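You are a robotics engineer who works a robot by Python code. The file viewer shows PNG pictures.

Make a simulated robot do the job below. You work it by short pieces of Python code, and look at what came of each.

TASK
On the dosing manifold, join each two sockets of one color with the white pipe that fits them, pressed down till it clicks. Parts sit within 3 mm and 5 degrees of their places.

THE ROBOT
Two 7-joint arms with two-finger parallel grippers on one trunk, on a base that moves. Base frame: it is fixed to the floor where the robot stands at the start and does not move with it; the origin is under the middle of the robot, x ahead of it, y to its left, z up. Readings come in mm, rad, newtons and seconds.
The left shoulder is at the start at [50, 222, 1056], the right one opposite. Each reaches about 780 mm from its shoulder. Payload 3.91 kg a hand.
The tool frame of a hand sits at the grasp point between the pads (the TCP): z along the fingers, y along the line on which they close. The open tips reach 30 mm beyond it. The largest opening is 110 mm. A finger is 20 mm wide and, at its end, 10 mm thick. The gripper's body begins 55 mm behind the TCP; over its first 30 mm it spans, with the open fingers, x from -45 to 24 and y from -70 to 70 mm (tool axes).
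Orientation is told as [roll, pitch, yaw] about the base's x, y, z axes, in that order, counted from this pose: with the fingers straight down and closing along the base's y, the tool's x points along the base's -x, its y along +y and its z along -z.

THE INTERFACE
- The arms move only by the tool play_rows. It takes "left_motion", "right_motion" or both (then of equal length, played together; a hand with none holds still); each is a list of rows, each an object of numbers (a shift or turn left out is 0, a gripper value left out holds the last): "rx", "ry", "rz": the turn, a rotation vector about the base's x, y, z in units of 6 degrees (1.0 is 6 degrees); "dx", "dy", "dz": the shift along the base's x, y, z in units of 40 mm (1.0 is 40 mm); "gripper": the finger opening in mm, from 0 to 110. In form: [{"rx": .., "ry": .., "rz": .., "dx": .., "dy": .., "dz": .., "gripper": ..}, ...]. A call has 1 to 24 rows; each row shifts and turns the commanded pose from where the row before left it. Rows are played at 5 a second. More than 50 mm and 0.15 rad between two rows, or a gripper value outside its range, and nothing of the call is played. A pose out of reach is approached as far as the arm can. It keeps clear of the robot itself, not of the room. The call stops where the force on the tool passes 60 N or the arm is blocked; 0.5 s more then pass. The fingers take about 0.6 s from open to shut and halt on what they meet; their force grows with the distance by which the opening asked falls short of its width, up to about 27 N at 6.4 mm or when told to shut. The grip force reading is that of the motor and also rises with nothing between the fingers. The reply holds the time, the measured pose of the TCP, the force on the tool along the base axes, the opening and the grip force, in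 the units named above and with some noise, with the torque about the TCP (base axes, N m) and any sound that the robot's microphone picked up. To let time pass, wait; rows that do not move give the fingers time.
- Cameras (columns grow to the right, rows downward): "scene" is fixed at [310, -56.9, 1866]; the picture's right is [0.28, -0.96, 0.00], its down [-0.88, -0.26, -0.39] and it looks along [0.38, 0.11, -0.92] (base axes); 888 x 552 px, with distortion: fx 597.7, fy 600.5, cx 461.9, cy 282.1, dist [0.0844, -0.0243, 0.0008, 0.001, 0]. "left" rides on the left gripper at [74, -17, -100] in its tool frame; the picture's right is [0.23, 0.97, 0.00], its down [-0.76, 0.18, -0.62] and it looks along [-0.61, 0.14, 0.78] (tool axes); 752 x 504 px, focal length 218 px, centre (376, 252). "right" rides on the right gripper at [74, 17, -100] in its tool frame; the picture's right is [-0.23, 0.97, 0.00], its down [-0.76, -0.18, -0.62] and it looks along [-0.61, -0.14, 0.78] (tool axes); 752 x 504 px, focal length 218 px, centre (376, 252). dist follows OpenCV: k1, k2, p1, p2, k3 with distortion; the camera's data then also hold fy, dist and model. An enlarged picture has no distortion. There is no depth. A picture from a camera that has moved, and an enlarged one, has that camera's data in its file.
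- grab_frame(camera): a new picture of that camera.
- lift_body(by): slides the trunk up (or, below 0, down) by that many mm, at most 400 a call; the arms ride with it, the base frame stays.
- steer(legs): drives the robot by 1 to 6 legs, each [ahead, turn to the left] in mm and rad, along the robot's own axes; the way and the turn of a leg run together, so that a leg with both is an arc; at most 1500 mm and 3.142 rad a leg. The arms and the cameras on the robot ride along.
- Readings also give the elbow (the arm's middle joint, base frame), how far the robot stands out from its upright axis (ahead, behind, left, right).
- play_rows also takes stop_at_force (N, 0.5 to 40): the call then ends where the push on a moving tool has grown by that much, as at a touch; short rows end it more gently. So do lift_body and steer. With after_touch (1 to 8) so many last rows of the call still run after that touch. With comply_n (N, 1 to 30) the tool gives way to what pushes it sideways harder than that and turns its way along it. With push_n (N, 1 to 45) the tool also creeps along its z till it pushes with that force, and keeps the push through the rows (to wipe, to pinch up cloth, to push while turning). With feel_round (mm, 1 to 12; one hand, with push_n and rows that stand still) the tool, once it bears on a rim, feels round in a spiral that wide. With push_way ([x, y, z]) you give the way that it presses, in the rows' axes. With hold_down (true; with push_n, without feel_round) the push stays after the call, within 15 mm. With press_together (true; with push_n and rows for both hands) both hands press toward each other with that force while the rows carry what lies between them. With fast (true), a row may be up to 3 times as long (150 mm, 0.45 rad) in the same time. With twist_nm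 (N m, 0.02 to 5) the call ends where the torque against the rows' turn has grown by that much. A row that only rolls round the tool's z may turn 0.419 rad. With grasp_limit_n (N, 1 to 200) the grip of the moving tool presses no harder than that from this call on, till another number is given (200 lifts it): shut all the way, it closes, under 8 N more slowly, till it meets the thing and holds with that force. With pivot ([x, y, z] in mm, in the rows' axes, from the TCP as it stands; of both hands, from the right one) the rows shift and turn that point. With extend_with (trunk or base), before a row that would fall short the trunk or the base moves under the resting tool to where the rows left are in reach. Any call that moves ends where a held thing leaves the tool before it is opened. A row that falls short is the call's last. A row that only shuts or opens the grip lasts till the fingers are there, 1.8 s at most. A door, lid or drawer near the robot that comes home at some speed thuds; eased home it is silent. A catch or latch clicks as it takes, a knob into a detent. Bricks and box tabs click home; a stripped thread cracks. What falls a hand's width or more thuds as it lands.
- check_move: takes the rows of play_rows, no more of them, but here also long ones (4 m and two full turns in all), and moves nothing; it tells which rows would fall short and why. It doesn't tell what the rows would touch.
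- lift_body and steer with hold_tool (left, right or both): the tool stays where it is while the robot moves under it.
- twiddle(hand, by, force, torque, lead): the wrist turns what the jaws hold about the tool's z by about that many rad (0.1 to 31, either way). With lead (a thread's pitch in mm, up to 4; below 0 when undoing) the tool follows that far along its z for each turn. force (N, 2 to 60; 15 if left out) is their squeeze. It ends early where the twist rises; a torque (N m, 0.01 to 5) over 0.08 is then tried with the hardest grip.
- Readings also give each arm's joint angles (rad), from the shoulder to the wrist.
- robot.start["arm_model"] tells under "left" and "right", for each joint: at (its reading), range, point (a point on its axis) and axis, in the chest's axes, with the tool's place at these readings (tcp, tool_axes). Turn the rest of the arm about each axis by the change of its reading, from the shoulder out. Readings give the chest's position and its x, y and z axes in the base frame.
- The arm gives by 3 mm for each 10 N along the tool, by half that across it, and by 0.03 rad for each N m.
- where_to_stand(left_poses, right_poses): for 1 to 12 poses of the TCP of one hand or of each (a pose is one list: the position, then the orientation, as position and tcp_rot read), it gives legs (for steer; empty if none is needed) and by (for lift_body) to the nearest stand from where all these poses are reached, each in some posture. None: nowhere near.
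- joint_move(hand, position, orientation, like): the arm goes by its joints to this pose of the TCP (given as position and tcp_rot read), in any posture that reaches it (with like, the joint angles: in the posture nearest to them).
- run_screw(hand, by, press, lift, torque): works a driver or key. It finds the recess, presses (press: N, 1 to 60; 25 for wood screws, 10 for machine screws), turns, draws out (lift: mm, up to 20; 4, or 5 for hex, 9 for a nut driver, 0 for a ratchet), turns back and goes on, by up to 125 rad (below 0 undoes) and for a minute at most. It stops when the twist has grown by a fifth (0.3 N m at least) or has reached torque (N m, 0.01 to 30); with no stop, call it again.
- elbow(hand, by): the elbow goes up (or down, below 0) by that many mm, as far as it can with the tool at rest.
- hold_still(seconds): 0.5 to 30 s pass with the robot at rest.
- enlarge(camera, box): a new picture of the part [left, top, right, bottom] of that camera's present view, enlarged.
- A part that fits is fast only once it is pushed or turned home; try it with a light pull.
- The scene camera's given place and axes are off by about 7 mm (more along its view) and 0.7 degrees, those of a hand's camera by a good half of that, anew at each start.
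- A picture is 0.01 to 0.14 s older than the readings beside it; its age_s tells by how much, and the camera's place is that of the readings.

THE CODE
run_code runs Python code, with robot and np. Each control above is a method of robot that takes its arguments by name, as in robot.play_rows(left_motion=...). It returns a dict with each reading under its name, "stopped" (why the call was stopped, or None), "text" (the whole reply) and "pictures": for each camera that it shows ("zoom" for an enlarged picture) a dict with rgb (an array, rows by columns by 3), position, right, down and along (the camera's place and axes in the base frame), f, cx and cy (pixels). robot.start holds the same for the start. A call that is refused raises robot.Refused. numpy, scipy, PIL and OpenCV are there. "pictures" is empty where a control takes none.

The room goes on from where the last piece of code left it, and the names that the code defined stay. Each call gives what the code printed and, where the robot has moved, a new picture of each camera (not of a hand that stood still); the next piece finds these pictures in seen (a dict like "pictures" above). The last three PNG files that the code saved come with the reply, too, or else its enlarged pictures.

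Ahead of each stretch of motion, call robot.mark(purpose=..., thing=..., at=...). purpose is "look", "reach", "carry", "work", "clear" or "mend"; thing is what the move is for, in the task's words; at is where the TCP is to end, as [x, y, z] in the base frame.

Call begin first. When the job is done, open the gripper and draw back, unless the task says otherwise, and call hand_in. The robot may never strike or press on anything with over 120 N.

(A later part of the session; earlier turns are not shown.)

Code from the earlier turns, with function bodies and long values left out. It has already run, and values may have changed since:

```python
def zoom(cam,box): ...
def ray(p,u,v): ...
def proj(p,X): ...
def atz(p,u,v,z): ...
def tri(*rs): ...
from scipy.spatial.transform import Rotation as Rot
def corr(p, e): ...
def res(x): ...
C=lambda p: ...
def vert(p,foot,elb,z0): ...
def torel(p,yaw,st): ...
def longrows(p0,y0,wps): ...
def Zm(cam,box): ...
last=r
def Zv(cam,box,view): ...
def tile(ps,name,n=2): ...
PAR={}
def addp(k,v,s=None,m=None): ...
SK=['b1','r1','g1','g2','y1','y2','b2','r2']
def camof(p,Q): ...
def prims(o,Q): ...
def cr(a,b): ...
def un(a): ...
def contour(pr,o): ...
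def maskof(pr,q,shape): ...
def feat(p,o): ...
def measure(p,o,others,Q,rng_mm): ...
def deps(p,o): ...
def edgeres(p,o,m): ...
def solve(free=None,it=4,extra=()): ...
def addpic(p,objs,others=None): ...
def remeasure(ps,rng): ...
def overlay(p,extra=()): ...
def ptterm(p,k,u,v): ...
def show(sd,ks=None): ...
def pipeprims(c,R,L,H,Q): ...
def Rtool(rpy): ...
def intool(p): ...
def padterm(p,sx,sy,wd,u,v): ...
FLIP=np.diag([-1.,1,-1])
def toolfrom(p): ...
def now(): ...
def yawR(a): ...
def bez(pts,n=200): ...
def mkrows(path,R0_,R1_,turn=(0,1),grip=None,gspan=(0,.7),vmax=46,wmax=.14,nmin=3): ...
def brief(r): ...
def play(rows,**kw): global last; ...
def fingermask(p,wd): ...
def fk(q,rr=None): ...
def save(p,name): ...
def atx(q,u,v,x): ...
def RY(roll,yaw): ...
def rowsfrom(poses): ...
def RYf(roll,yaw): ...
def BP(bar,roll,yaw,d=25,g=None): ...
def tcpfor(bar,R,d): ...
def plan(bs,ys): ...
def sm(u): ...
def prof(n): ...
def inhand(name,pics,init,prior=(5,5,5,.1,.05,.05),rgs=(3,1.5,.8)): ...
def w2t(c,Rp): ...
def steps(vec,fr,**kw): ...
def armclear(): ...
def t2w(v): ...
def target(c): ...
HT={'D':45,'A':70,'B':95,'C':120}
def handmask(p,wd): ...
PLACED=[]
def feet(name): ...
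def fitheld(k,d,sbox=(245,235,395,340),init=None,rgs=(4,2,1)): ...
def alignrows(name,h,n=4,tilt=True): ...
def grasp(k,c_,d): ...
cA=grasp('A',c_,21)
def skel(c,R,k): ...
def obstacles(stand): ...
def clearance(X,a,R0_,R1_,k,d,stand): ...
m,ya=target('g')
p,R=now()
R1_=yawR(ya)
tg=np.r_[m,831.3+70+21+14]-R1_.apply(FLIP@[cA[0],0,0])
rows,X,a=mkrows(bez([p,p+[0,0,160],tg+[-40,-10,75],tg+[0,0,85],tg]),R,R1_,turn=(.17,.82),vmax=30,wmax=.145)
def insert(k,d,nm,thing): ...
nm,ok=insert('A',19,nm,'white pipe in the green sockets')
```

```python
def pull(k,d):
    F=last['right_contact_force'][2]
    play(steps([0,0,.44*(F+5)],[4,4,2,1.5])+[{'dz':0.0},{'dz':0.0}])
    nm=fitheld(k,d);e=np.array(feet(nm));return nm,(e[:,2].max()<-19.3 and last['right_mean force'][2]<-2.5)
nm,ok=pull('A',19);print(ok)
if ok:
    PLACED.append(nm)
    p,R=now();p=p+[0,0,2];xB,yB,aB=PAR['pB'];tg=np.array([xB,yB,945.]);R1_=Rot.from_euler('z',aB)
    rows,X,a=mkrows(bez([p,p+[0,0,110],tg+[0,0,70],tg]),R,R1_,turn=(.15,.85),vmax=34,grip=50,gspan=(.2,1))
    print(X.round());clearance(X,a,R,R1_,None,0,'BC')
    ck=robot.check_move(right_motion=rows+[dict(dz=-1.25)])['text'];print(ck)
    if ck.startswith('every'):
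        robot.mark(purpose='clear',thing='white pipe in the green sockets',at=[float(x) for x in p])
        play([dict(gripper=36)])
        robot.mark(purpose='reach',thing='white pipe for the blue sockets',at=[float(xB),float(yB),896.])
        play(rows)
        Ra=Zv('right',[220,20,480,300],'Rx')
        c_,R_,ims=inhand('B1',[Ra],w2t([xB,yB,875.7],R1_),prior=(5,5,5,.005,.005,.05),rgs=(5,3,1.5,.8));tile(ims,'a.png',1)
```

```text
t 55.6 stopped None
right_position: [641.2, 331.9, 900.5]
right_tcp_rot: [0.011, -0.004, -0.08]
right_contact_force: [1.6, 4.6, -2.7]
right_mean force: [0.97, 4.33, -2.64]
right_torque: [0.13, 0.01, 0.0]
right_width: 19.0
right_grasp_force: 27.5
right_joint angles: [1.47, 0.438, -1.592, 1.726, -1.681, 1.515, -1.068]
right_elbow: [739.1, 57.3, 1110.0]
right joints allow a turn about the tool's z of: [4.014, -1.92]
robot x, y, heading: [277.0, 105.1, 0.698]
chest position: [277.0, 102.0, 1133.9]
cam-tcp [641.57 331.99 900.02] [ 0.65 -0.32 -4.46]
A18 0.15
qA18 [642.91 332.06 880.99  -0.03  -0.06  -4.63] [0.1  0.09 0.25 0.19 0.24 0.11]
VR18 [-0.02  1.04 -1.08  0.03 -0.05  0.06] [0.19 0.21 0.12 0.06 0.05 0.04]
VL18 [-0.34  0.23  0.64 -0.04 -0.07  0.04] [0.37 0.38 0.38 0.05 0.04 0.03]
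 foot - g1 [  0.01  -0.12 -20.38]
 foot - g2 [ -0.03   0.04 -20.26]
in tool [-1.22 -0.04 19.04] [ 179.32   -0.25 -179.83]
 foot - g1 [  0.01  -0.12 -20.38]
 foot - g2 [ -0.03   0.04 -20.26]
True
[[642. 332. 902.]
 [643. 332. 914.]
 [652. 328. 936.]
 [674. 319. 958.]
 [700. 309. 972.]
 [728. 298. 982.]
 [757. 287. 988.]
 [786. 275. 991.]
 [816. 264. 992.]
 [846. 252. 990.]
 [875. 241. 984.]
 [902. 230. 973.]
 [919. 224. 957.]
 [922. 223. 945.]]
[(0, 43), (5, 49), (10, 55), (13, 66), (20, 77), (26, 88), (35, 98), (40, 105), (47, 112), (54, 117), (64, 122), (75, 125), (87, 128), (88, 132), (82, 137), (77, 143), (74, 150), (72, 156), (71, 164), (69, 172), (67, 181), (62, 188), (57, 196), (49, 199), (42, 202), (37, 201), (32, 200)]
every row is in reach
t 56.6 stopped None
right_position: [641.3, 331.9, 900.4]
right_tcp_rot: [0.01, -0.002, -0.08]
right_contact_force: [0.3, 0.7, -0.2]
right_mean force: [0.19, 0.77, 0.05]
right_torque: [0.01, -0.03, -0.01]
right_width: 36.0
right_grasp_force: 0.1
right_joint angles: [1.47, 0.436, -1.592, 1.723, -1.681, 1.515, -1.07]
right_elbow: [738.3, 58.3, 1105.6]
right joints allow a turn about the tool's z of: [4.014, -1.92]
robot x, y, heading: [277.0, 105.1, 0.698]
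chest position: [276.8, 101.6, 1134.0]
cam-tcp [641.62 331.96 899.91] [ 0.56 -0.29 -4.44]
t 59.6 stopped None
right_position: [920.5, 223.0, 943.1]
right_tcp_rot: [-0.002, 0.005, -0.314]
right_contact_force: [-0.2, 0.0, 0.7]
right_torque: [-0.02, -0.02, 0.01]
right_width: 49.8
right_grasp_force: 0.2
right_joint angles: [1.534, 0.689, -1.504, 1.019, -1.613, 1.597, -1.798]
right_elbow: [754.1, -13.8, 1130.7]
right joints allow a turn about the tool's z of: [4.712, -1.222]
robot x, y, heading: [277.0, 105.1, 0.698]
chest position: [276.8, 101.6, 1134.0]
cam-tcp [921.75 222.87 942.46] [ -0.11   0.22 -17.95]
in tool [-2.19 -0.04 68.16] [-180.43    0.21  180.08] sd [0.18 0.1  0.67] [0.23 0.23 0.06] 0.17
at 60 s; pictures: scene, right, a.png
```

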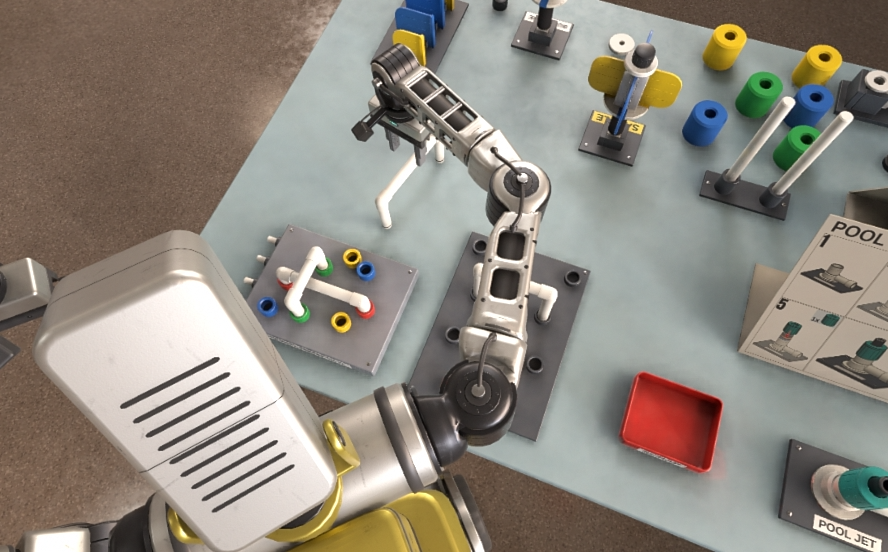

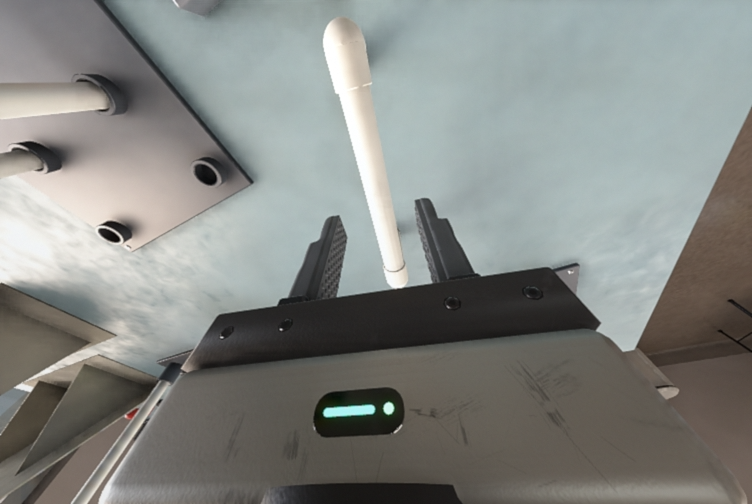

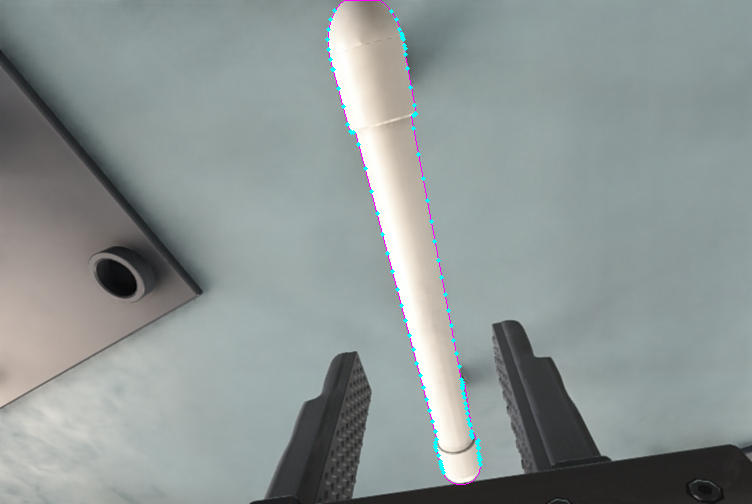

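```python
cB=grasp('B',c_*[.6,1,1],21.5)
m,ya=target('b');p,R=now();R1_=yawR(ya);tg=np.r_[m,831.3+95+21+14]-R1_.apply(FLIP@[cB[0],0,0])
rows,X,a=mkrows(bez([p,p+[0,0,200],tg+[110,-30,105],tg+[0,0,135],tg]),R,R1_,turn=(.15,.75),vmax=32)
print(len(rows),np.c_[X,a*34].round());clearance(X,a,R,R1_,'B',21,'C')
print(robot.check_move(right_motion=rows)['text'])
```

```text
t 61.0 stopped None
right_position: [921.6, 220.6, 897.0]
right_tcp_rot: [-0.002, 0.002, -0.321]
right_contact_force: [-0.1, 0.0, 0.4]
right_torque: [0.0, 0.03, -0.03]
right_width: 37.8
right_grasp_force: 0.0
right_joint angles: [1.452, 0.686, -1.517, 1.004, -1.634, 1.506, -1.801]
right_elbow: [754.6, -15.8, 1107.5]
right joints allow a turn about the tool's z of: [4.712, -1.047]
robot x, y, heading: [277.0, 105.1, 0.698]
chest position: [276.8, 101.6, 1134.0]
cam-tcp [922.71 220.38 897.17] [ -0.14   0.29 -18.38]
in tool [-0.18  0.78 24.23] [180.18   0.45   0.03] sd [0.15 0.15 0.62] [0.16 0.2  0.08] 0.3
t 62.2 stopped None
right_position: [921.4, 221.3, 897.4]
right_tcp_rot: [-0.002, 0.002, -0.321]
right_contact_force: [0.4, -0.1, 0.3]
right_torque: [0.01, -0.01, 0.02]
right_width: 19.3
right_grasp_force: 27.3
right_joint angles: [1.454, 0.682, -1.517, 0.998, -1.634, 1.508, -1.803]
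right_elbow: [756.0, -11.5, 1104.2]
right joints allow a turn about the tool's z of: [4.712, -1.047]
robot x, y, heading: [277.0, 105.1, 0.698]
chest position: [276.9, 101.6, 1134.0]
cam-tcp [923.42 222.03 896.06] [ -0.13   0.22 -18.4 ]
in tool [-0.3   0.02 22.07] [180.09  -0.11  -0.42] sd [0.14 0.19 0.75] [0.13 0.33 0.12] 0.07
16 [[ 923.  222.  896.    0.]
 [ 923.  222.  908.    0.]
 [ 921.  223.  933.    0.]
 [ 914.  226.  964.    0.]
 [ 902.  231.  993.    4.]
 [ 883.  238. 1018.    8.]
 [ 860.  248. 1037.   12.]
 [ 833.  258. 1051.   16.]
 [ 804.  269. 1060.   20.]
 [ 774.  280. 1064.   24.]
 [ 744.  290. 1064.   28.]
 [ 714.  301. 1059.   32.]
 [ 686.  310. 1048.   34.]
 [ 664.  317. 1027.   34.]
 [ 651.  321.  998.   34.]
 [ 647.  322.  974.   34.]
 [ 647.  322.  961.   34.]]
[(137, 85), (137, 85), (136, 85), (135, 84), (134, 83), (130, 79), (127, 77), (119, 76), (112, 78), (103, 80), (95, 84), (86, 88), (78, 94), (69, 98), (63, 104), (57, 109), (53, 112), (51, 114), (51, 116), (52, 116), (55, 117), (55, 114), (56, 112), (54, 106), (53, 100), (47, 89), (44, 79), (39, 64), (37, 50), (38, 38), (38, 26), (38, 20), (37, 14)]
every row is in reach
at 62 s; pictures: scene, right, a.png
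```

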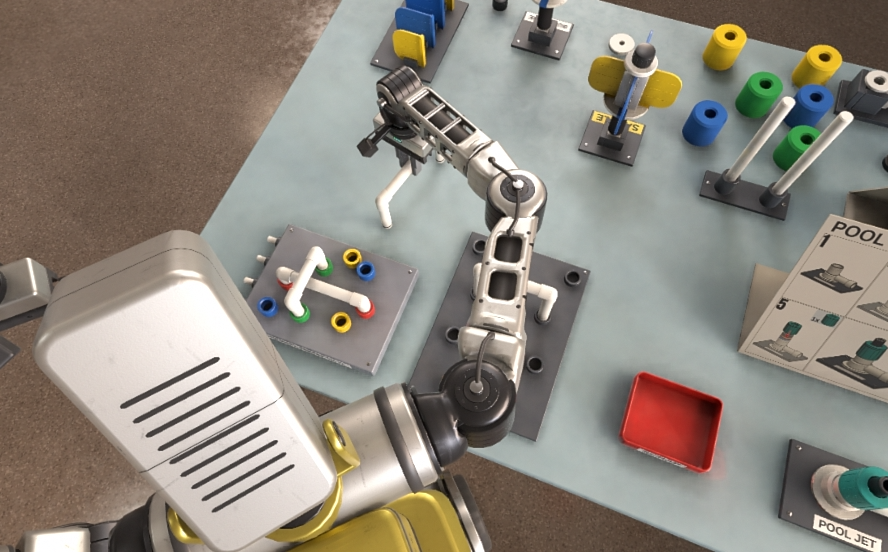

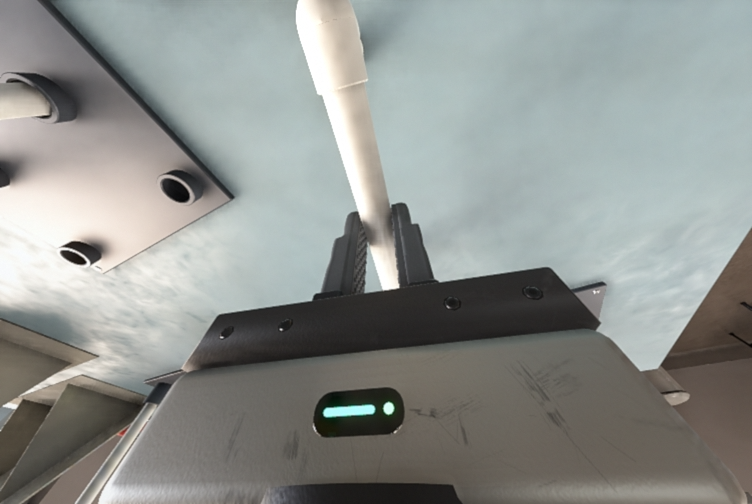

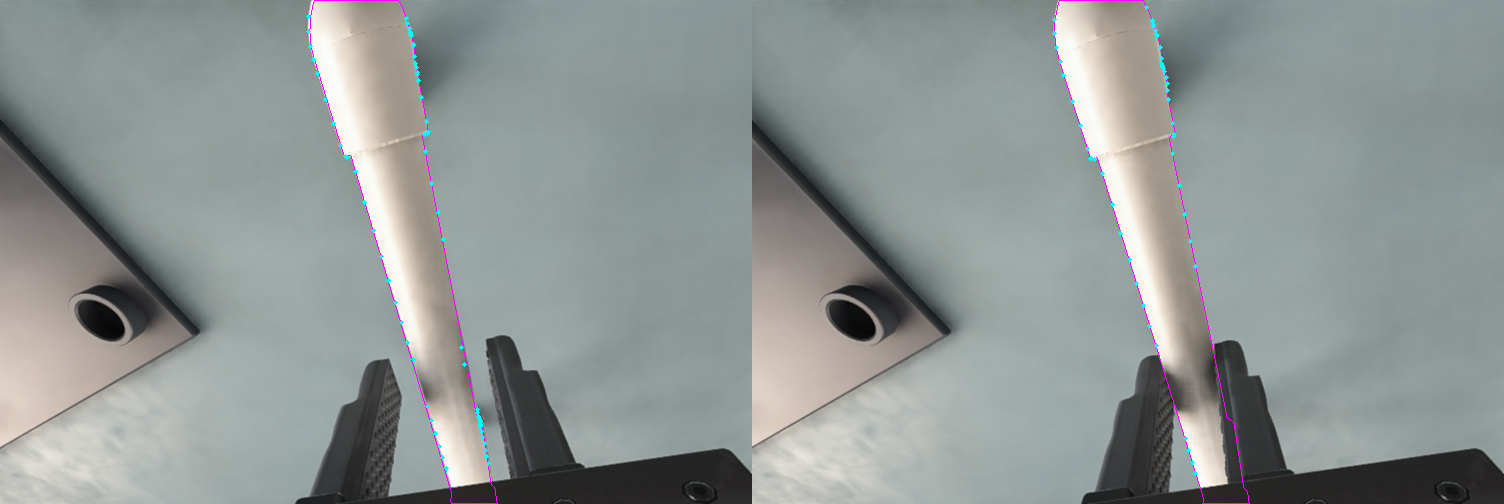

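```python
rows,X,a=mkrows(bez([p,p+[0,0,170],tg+[110,-30,90],tg+[0,0,120],tg]),R,R1_,turn=(.15,.75),vmax=32);clearance(X,a,R,R1_,'B',21,'C')
ck=robot.check_move(right_motion=rows)['text'];print(ck)
if ck.startswith('every'):
    robot.mark(purpose='carry',thing='white pipe for the blue sockets',at=[float(tg[0]),float(tg[1]),927.])
    play(rows);nm=fitheld('B',20.5)
```

```text
[(137, 85), (137, 85), (136, 85), (135, 84), (133, 82), (129, 78), (125, 74), (116, 71), (108, 70), (98, 70), (88, 72), (77, 74), (67, 79), (58, 83), (49, 88), (42, 92), (37, 95), (34, 97), (35, 100), (37, 100), (40, 101), (42, 100), (45, 98), (45, 94), (45, 90), (42, 82), (41, 74), (37, 61), (37, 48), (38, 36), (38, 25), (38, 19), (37, 14)]
every row is in reach
t 65.9 stopped None
right_position: [646.0, 319.7, 961.4]
right_tcp_rot: [0.0, 0.0, -0.903]
right_contact_force: [-1.1, 0.1, -1.7]
right_torque: [-0.02, 0.0, 0.01]
right_width: 19.3
right_grasp_force: 27.2
right_joint angles: [1.58, 0.476, -1.525, 1.766, -1.555, 1.616, -0.248]
right_elbow: [746.5, 50.2, 1136.9]
right joints allow a turn about the tool's z of: [3.142, -2.618]
robot x, y, heading: [277.0, 105.1, 0.698]
chest position: [277.9, 101.4, 1134.1]
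cam-tcp [646.12 318.62 961.26] [ -0.01   0.03 -51.73]
B19 0.15
qB19 [645.64 320.25 940.26  -0.05  -0.22 -51.21] [0.1  0.09 0.18 0.08 0.07 0.04]
VR19 [-0.03 -1.16 -1.35 -0.06  0.04 -0.11] [0.24 0.29 0.17 0.06 0.05 0.04]
VL19 [-0.54  0.48  0.43 -0.04 -0.03  0.07] [0.31 0.33 0.38 0.04 0.04 0.03]
 foot - b1 [-2.2  -2.42 13.58]
 foot - b2 [-0.43 -1.14 14.31]
in tool [ 1.56  0.64 21.01] [179.95   0.25 179.48]
at 66 s; pictures: scene, right, a.png
```

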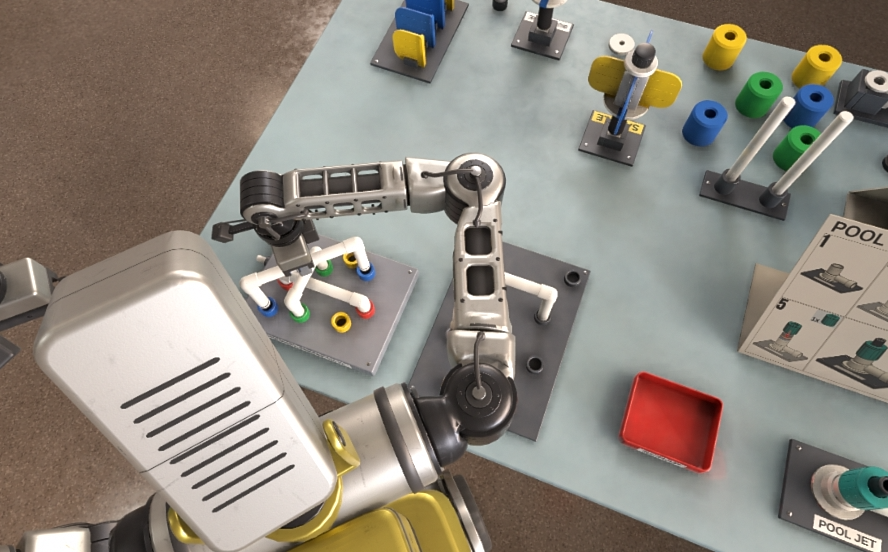

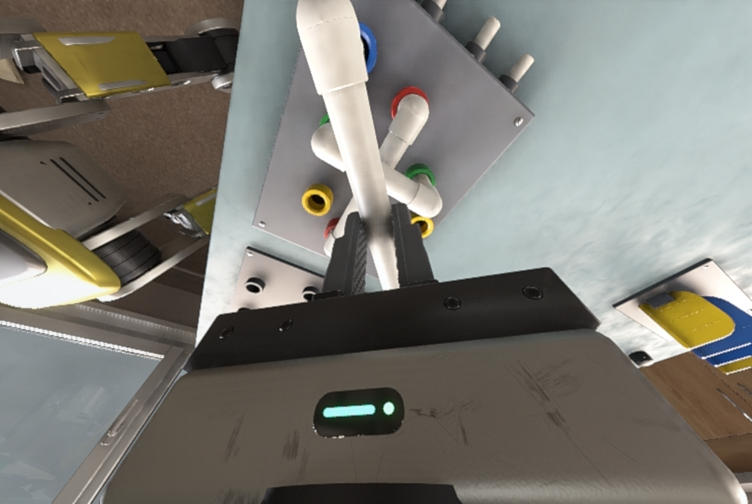

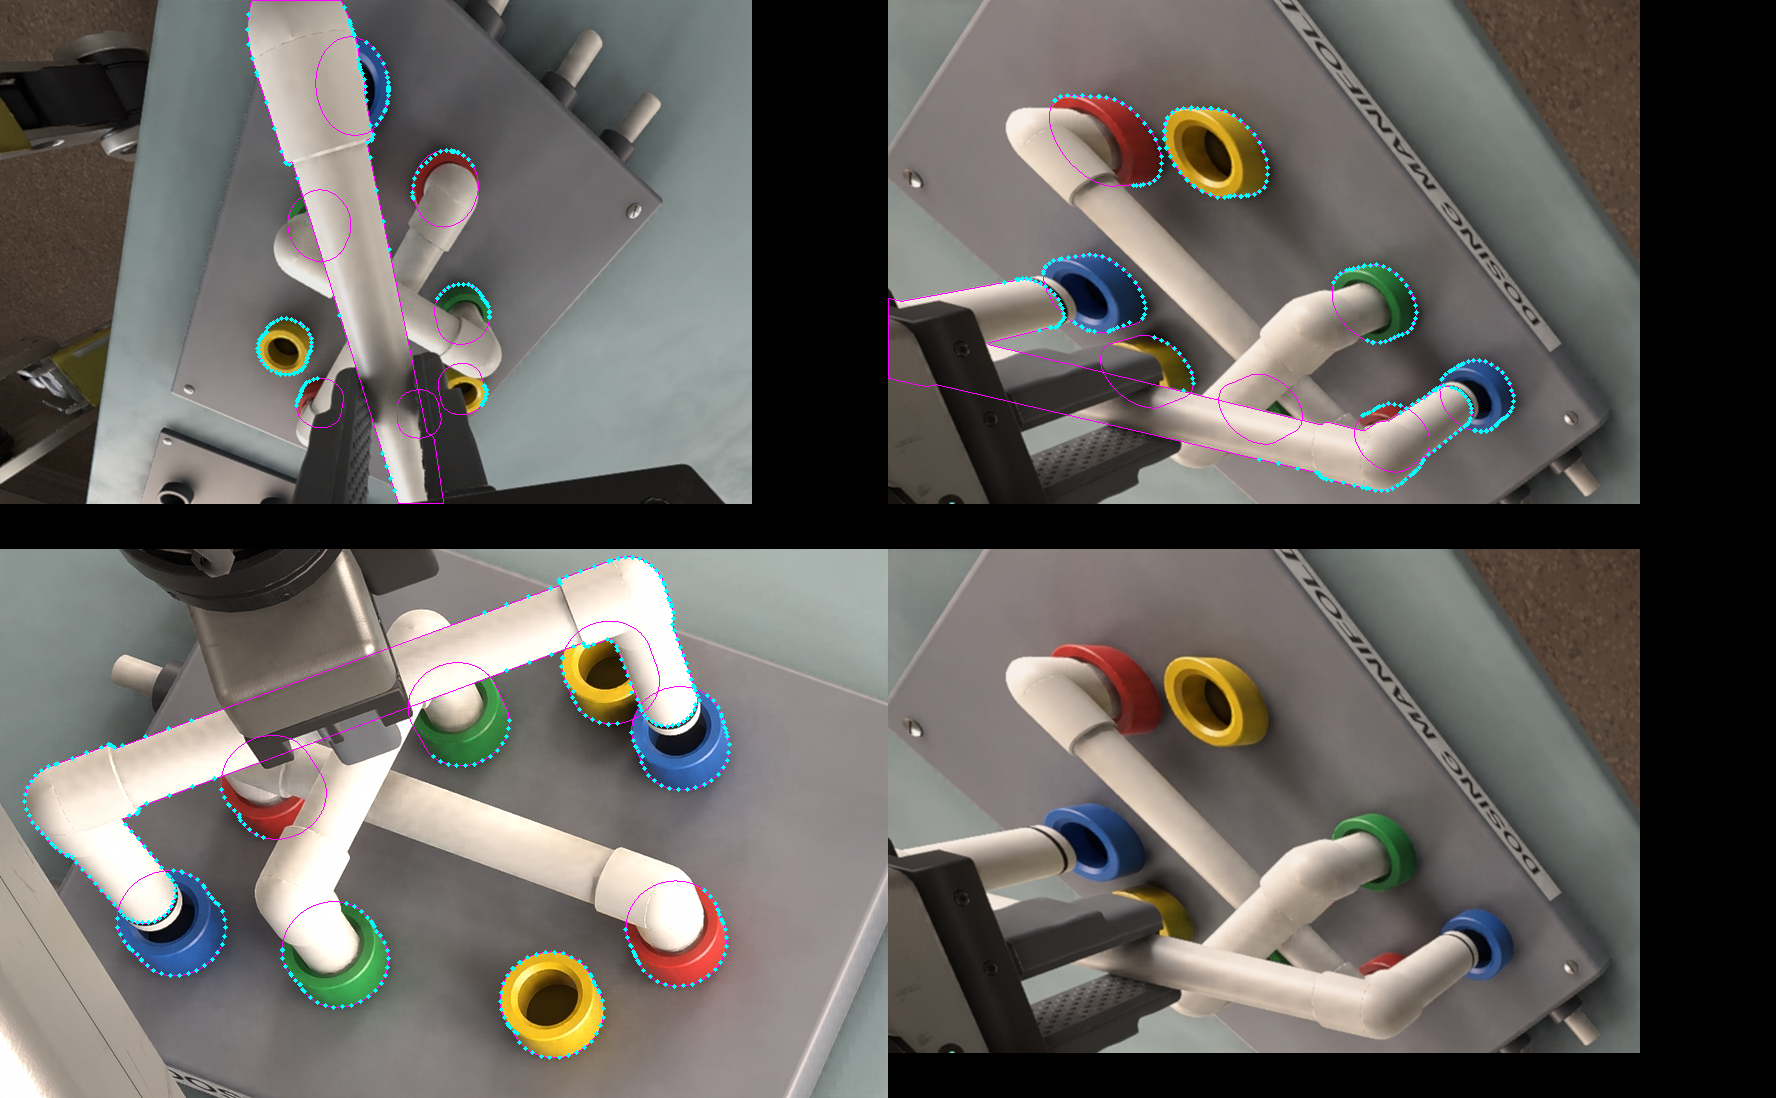

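```python
nm,ok=insert('B',21,nm,'white pipe in the blue sockets');print(ok)
```

```text
shift [  1.49   1.36 -10.45] turn [ 0.2   0.09 -0.66]
t 66.9 stopped None
right_position: [646.7, 323.2, 950.8]
right_tcp_rot: [0.001, 0.003, -0.911]
right_contact_force: [-0.7, 0.3, -1.5]
right_torque: [-0.03, -0.06, 0.04]
right_width: 19.3
right_grasp_force: 27.1
right_joint angles: [1.562, 0.471, -1.538, 1.752, -1.573, 1.6, -0.25]
right_elbow: [742.6, 51.7, 1131.8]
right joints allow a turn about the tool's z of: [3.142, -2.618]
robot x, y, heading: [277.0, 105.1, 0.698]
chest position: [277.9, 101.5, 1134.1]
cam-tcp [647.66 321.87 951.42] [  0.1    0.12 -52.23]
B20 0.16
qB20 [647.45 322.98 930.69   0.03  -0.18 -51.75] [0.1  0.09 0.18 0.08 0.07 0.04]
VR20 [-0.03 -0.42 -1.26 -0.08  0.05 -0.1 ] [0.24 0.29 0.17 0.06 0.05 0.05]
VL20 [-0.45  0.18  0.37 -0.07 -0.04  0.05] [0.33 0.35 0.39 0.05 0.04 0.03]
 foot - b1 [0.36 1.   4.09]
 foot - b2 [0.73 1.16 4.68]
in tool [ 0.96  0.48 20.73] [179.93   0.29 179.51]
 foot - b1 [0.36 1.   4.09]
 foot - b2 [0.73 1.16 4.68]
t 69.5 stopped None
right_position: [647.0, 322.9, 927.0]
right_tcp_rot: [0.001, 0.003, -0.909]
right_contact_force: [0.9, -2.0, 16.0]
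right_torque: [-0.11, 0.06, 0.07]
right_width: 19.3
right_grasp_force: 27.1
right_joint angles: [1.527, 0.475, -1.583, 1.754, -1.614, 1.545, -0.251]
right_elbow: [745.1, 51.9, 1124.5]
right joints allow a turn about the tool's z of: [3.142, -2.618]
robot x, y, heading: [277.0, 105.1, 0.698]
chest position: [276.9, 100.7, 1135.7]
heard: snap
cam-tcp [647.2  322.38 926.86] [  0.08   0.17 -52.12]
B21 0.17
qB21 [647.13 321.78 905.74  -0.02  -0.03 -51.81] [0.11 0.09 0.24 0.18 0.11 0.06]
VR21 [-0.56  0.69 -0.05 -0.06  0.05 -0.06] [0.24 0.28 0.16 0.06 0.05 0.05]
VL21 [-0.17  0.71  0.33 -0.05 -0.05  0.05] [0.34 0.35 0.39 0.05 0.04 0.03]
 foot - b1 [ -0.07   0.01 -20.62]
 foot - b2 [  0.12   0.04 -20.51]
in tool [-0.49 -0.45 21.11] [179.91   0.2  179.69]
True
at 70 s; pictures: scene, right, a.png
```

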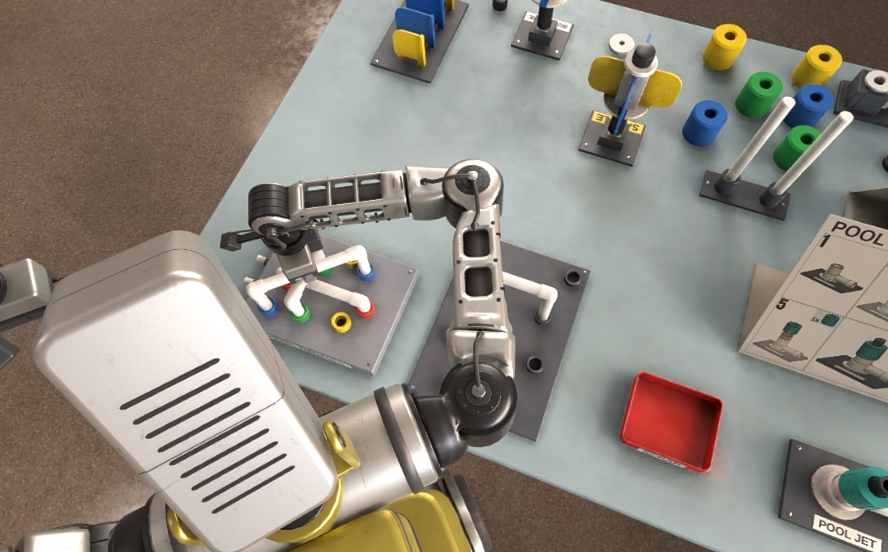

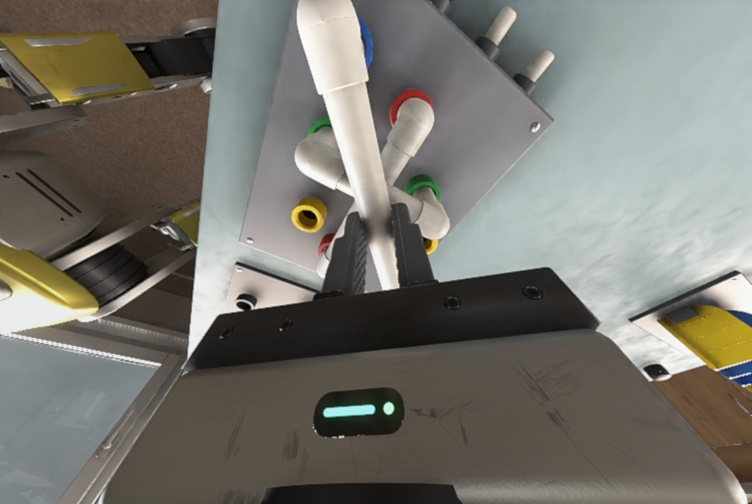

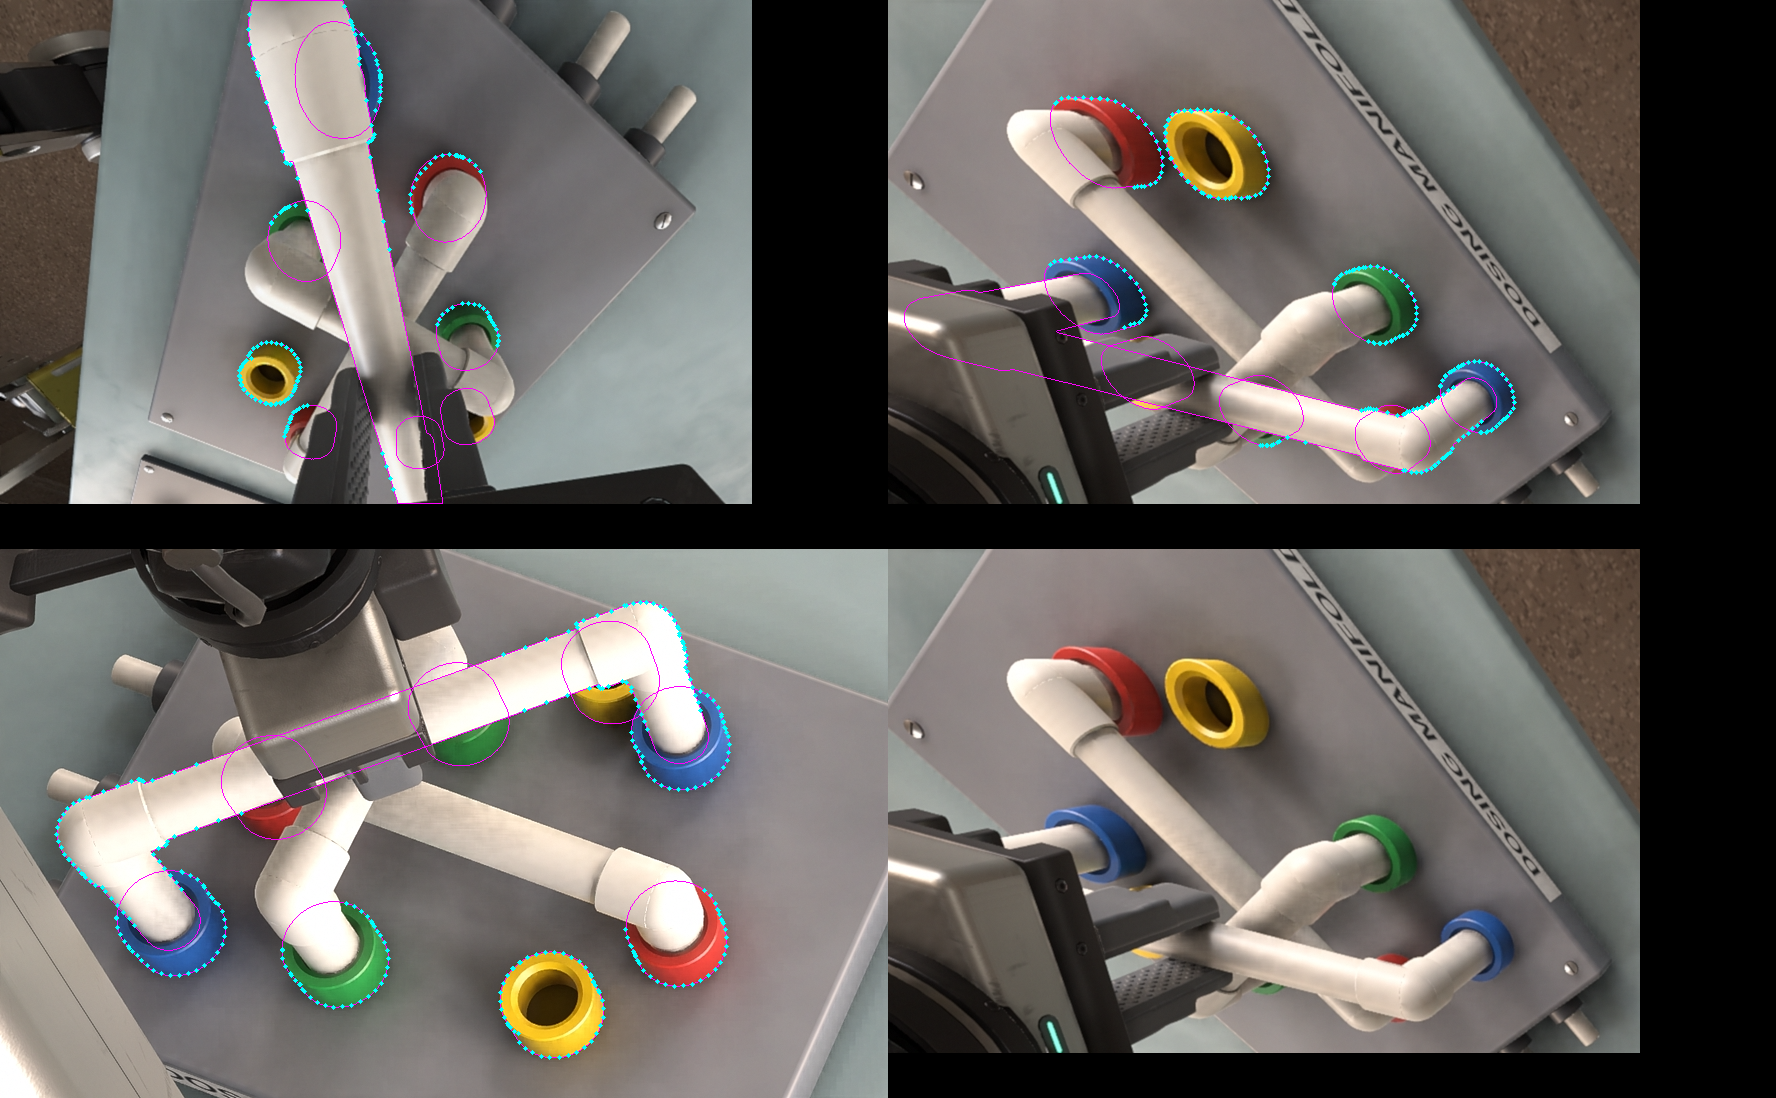

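```python
def pull(k,d):
    F=last['right_contact_force'][2]
    play(steps([0,0,.48*(F+5)],[4,4,2,1.5])+[{'dz':0.0},{'dz':0.0}])
    nm=fitheld(k,d);e=np.array(feet(nm));return nm,(e[:,2].max()<-19.3 and last['right_mean force'][2]<-2.5)
nm,ok=pull('B',21);print(ok)
if ok:
    PLACED.append(nm)
    p,R=now();p=p+[0,0,2];xC,yC,aC=PAR['pC'];tg=np.array([xC,yC,975.]);RC=Rot.from_euler('z',aC)
    rowsC,X,a=mkrows(bez([p,p+[0,0,110],tg+[0,0,55],tg]),R,RC,turn=(.15,.85),vmax=30,grip=50,gspan=(.2,1))
    print(X.round());clearance(X,a,R,RC,None,0,'C')
    print(robot.check_move(right_motion=rowsC+[dict(dz=-1.15)])['text'])
    go=[(X[i],Rot.from_rotvec((RC*R.inv()).as_rotvec()*a[i])*R) for i in list(range(0,len(X)-2,3))+[len(X)-1]]
    m,ya=target('y');pc=np.array([xC,yC,929.]);t2=np.r_[m,831.3+120+21+14]
    for yy in (ya,ya-180):
        r2,X2,a2=mkrows(bez([pc,pc+[0,0,130],[760,190,1040],t2+[20,0,130],t2+[0,0,80],t2]),RC,yawR(yy),turn=(.12,.7),vmax=30)
        print(yy,len(r2),X2[::2].round().tolist());clearance(X2,a2,RC,yawR(yy),'C',21,'')
        back=[(X2[i],Rot.from_rotvec((yawR(yy)*RC.inv()).as_rotvec()*a2[i])*RC) for i in list(range(0,len(X2)-1,2))+[len(X2)-1]]
        print(robot.check_move(right_motion=rowsfrom(go+back+[(t2-[0,0,42],yawR(yy))]))['text'])
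```

```text
t 70.8 stopped None
right_position: [646.9, 322.8, 927.0]
right_tcp_rot: [0.001, 0.003, -0.909]
right_contact_force: [2.0, 1.4, -8.5]
right_mean force: [1.31, 1.55, -8.01]
right_torque: [0.12, 0.0, 0.09]
right_width: 19.3
right_grasp_force: 27.2
right_joint angles: [1.529, 0.476, -1.581, 1.761, -1.614, 1.545, -0.246]
right_elbow: [745.1, 51.9, 1124.5]
right joints allow a turn about the tool's z of: [3.142, -2.618]
robot x, y, heading: [277.0, 105.2, 0.698]
chest position: [276.3, 101.7, 1134.3]
cam-tcp [647.14 322.38 926.87] [  0.08   0.16 -52.11]
B22 0.16
qB22 [647.13 321.8  905.75   0.02  -0.03 -51.82] [0.11 0.09 0.24 0.18 0.11 0.06]
VR22 [-0.5   0.64 -0.02 -0.07  0.05 -0.06] [0.24 0.28 0.16 0.06 0.05 0.05]
VL22 [-1.14 -0.32  0.8  -0.   -0.08  0.04] [0.34 0.35 0.41 0.05 0.04 0.03]
 foot - b1 [ -0.01   0.09 -20.61]
 foot - b2 [  0.17   0.09 -20.51]
in tool [-0.51 -0.39 21.12] [179.94   0.19 179.71]
 foot - b1 [ -0.01   0.09 -20.61]
 foot - b2 [  0.17   0.09 -20.51]
True
[[ 647.  322.  929.]
 [ 647.  321.  940.]
 [ 650.  311.  960.]
 [ 654.  290.  978.]
 [ 660.  265.  991.]
 [ 666.  238. 1000.]
 [ 672.  211. 1006.]
 [ 678.  183. 1010.]
 [ 684.  155. 1013.]
 [ 690.  126. 1014.]
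 [ 696.   98. 1014.]
 [ 702.   70. 1013.]
 [ 708.   42. 1010.]
 [ 715.   14. 1005.]
 [ 720.  -13.  997.]
 [ 724.  -31.  985.]
 [ 725.  -35.  975.]]
[(4, 69), (9, 75), (10, 80), (13, 90), (17, 100), (22, 109), (29, 118), (34, 125), (39, 131), (43, 136), (48, 140), (52, 143), (57, 146), (65, 149), (74, 153), (84, 157), (96, 162), (107, 168), (110, 174), (98, 180), (87, 187), (77, 195), (69, 203), (61, 210), (57, 219), (54, 227), (52, 235), (49, 244), (46, 253), (42, 258), (38, 263), (34, 263), (30, 262)]
every row is in reach
10.933027656113396 25 [[725.0, -35.0, 929.0], [726.0, -32.0, 951.0], [728.0, -15.0, 983.0], [729.0, 14.0, 1007.0], [730.0, 48.0, 1025.0], [728.0, 83.0, 1039.0], [724.0, 119.0, 1050.0], [718.0, 154.0, 1059.0], [709.0, 190.0, 1066.0], [695.0, 225.0, 1069.0], [676.0, 255.0, 1059.0], [663.0, 267.0, 1027.0], [660.0, 268.0, 994.0]]
[(194, 189), (193, 189), (193, 189), (192, 188), (191, 187), (188, 184), (185, 181), (180, 176), (175, 171), (167, 163), (159, 157), (151, 150), (144, 143), (137, 137), (129, 131), (122, 125), (116, 120), (109, 115), (104, 110), (98, 106), (93, 103), (88, 100), (83, 97), (79, 95), (76, 94), (72, 92), (69, 92), (67, 91), (65, 92), (63, 92), (61, 92), (60, 93), (59, 94), (58, 95), (49, 96), (42, 96), (37, 96), (32, 95), (28, 94), (23, 90), (20, 86), (17, 79), (16, 72), (15, 63), (14, 54), (13, 45), (13, 35), (12, 28), (12, 21), (12, 17), (12, 14)]
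every row is in reach
-169.06697234388662 18 [[725.0, -35.0, 929.0], [726.0, -29.0, 959.0], [729.0, 4.0, 1000.0], [730.0, 51.0, 1026.0], [726.0, 102.0, 1045.0], [718.0, 153.0, 1059.0], [704.0, 204.0, 1068.0], [680.0, 251.0, 1063.0], [662.0, 268.0, 1017.0], [660.0, 268.0, 986.0]]
[(194, 189), (193, 189), (193, 189), (191, 187), (189, 184), (184, 179), (177, 173), (169, 166), (161, 159), (152, 152), (144, 146), (136, 140), (128, 134), (119, 129), (112, 125), (104, 121), (97, 118), (90, 115), (84, 112), (78, 110), (72, 109), (66, 107), (61, 101), (55, 97), (49, 96), (41, 96), (35, 96), (27, 93), (23, 90), (17, 80), (15, 70), (14, 58), (13, 45), (13, 34), (12, 24), (12, 19), (12, 14)]
every row is in reach
at 71 s; pictures: scene, a.png
```

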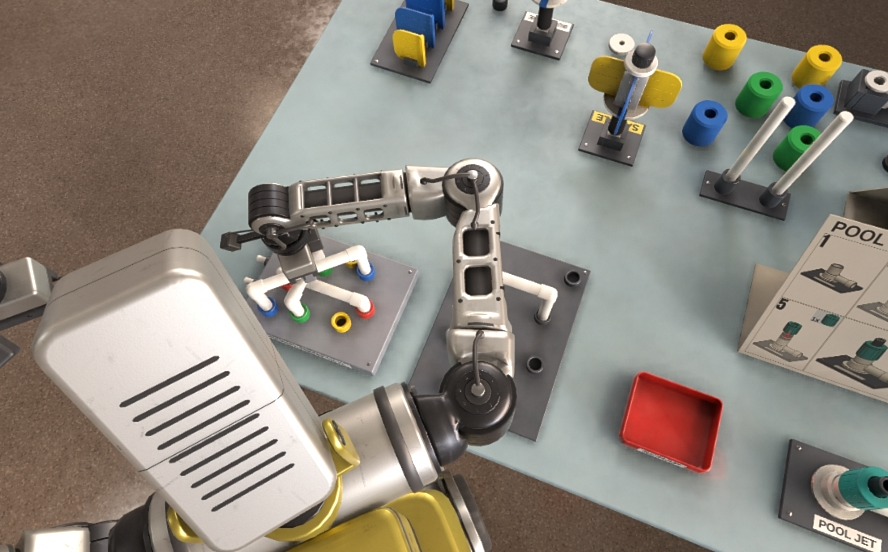

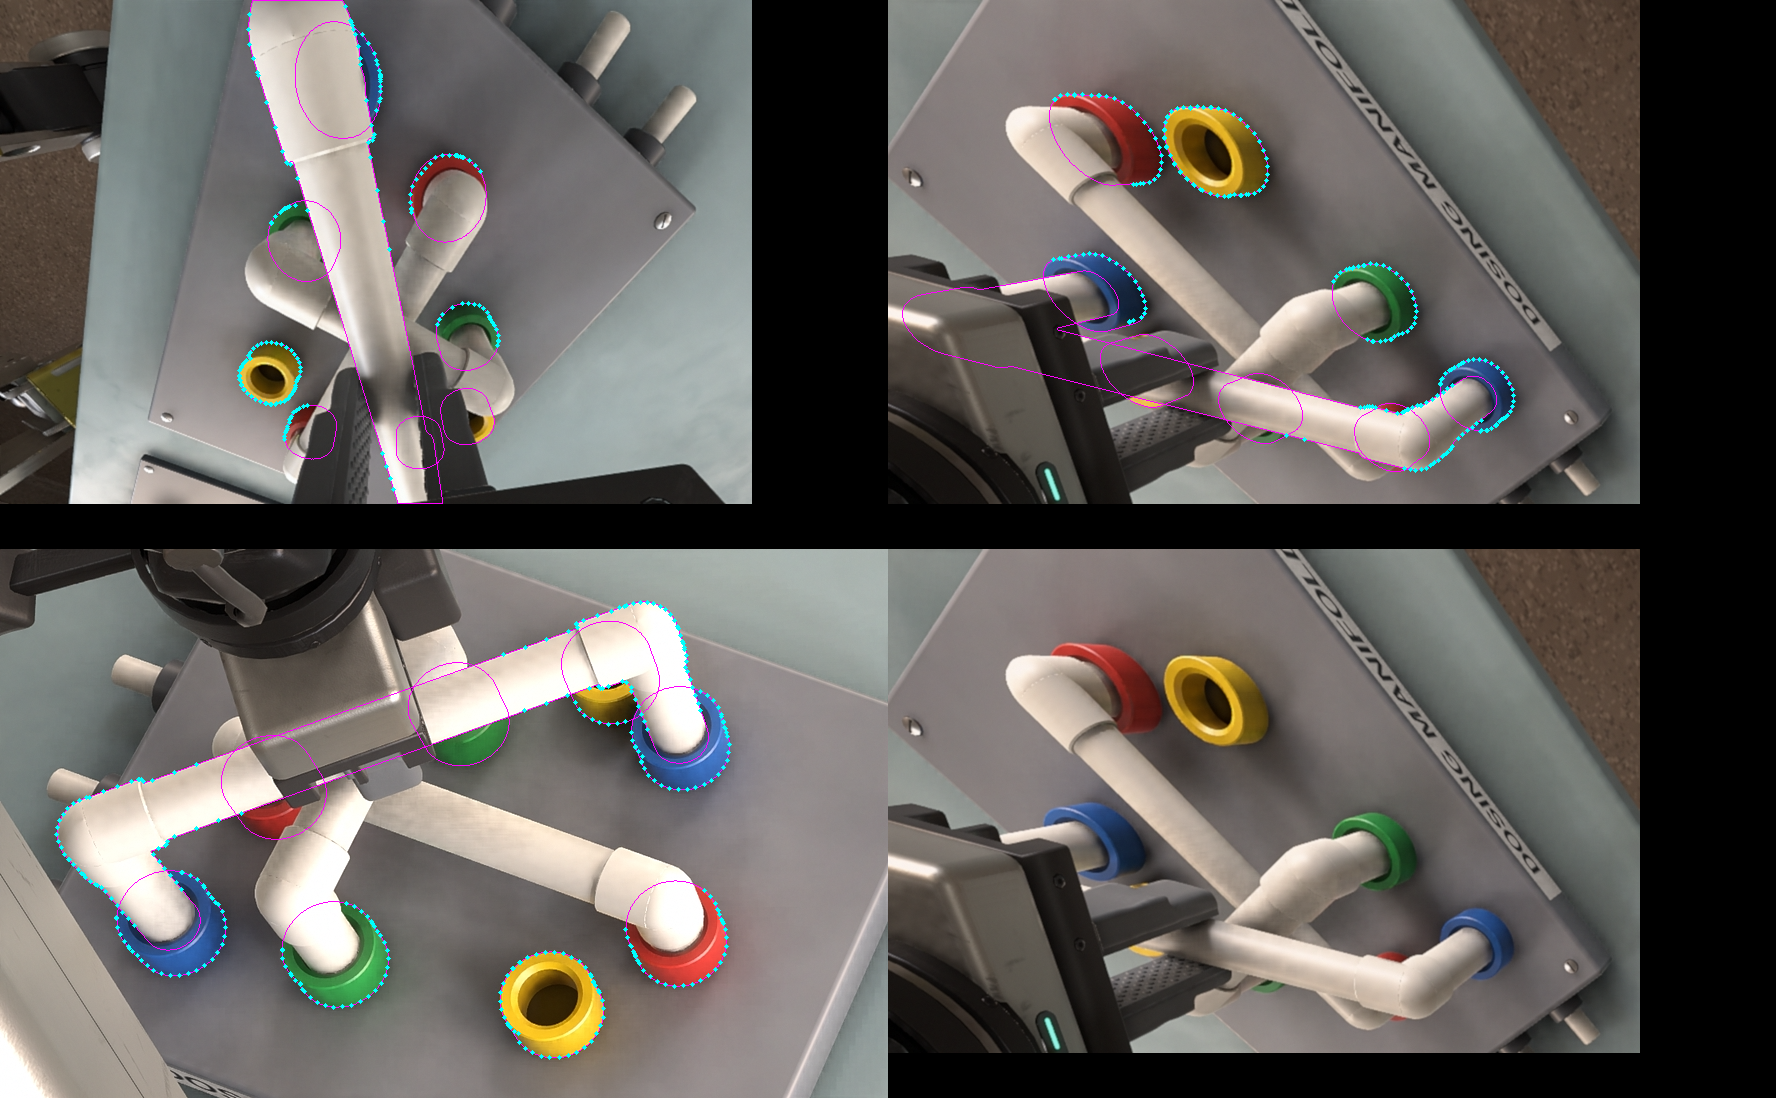

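```python
robot.mark(purpose='clear',thing='white pipe in the blue sockets',at=[float(x) for x in p])
play([dict(gripper=38)])
robot.mark(purpose='reach',thing='white pipe for the yellow sockets',at=[float(xC),float(yC),929.])
play(rowsC)
Ra=Zv('right',[220,20,480,300],'Rx')
c_,R_,ims=inhand('C1',[Ra],w2t([xC,yC,908.5],RC),prior=(5,5,5,.005,.005,.05),rgs=(5,3,1.5,.8));tile(ims,'a.png',1)
```

```text
t 72.2 stopped None
right_position: [647.0, 323.0, 927.2]
right_tcp_rot: [0.001, 0.003, -0.909]
right_contact_force: [0.8, 0.1, -0.5]
right_mean force: [-0.02, -0.29, -0.03]
right_torque: [-0.04, 0.03, -0.04]
right_width: 37.8
right_grasp_force: 0.1
right_joint angles: [1.529, 0.475, -1.581, 1.758, -1.614, 1.545, -0.25]
right_elbow: [745.1, 51.9, 1124.5]
right joints allow a turn about the tool's z of: [3.142, -2.618]
robot x, y, heading: [277.0, 105.1, 0.698]
chest position: [275.8, 101.3, 1134.5]
cam-tcp [647.24 322.53 927.04] [  0.09   0.18 -52.09]
t 75.8 stopped None
right_position: [725.1, -37.4, 976.2]
right_tcp_rot: [-0.001, 0.0, -1.659]
right_contact_force: [0.4, -0.2, 0.3]
right_torque: [-0.01, 0.01, 0.01]
right_width: 50.2
right_grasp_force: 0.0
right_joint angles: [1.607, 1.831, -1.463, 2.327, -1.48, 1.682, -0.283]
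right_elbow: [603.0, -294.5, 1129.5]
right joints allow a turn about the tool's z of: [3.142, -2.618]
robot x, y, heading: [277.0, 105.1, 0.698]
chest position: [276.7, 101.0, 1132.7]
cam-tcp [725.81 -39.49 976.83] [  0.05  -0.04 -94.99]
in tool [ 2.44 -0.57 68.84] [179.98  -0.05 179.75] sd [0.13 0.09 0.43] [0.13 0.18 0.09] 0.08
at 76 s; pictures: scene, right, a.png
```

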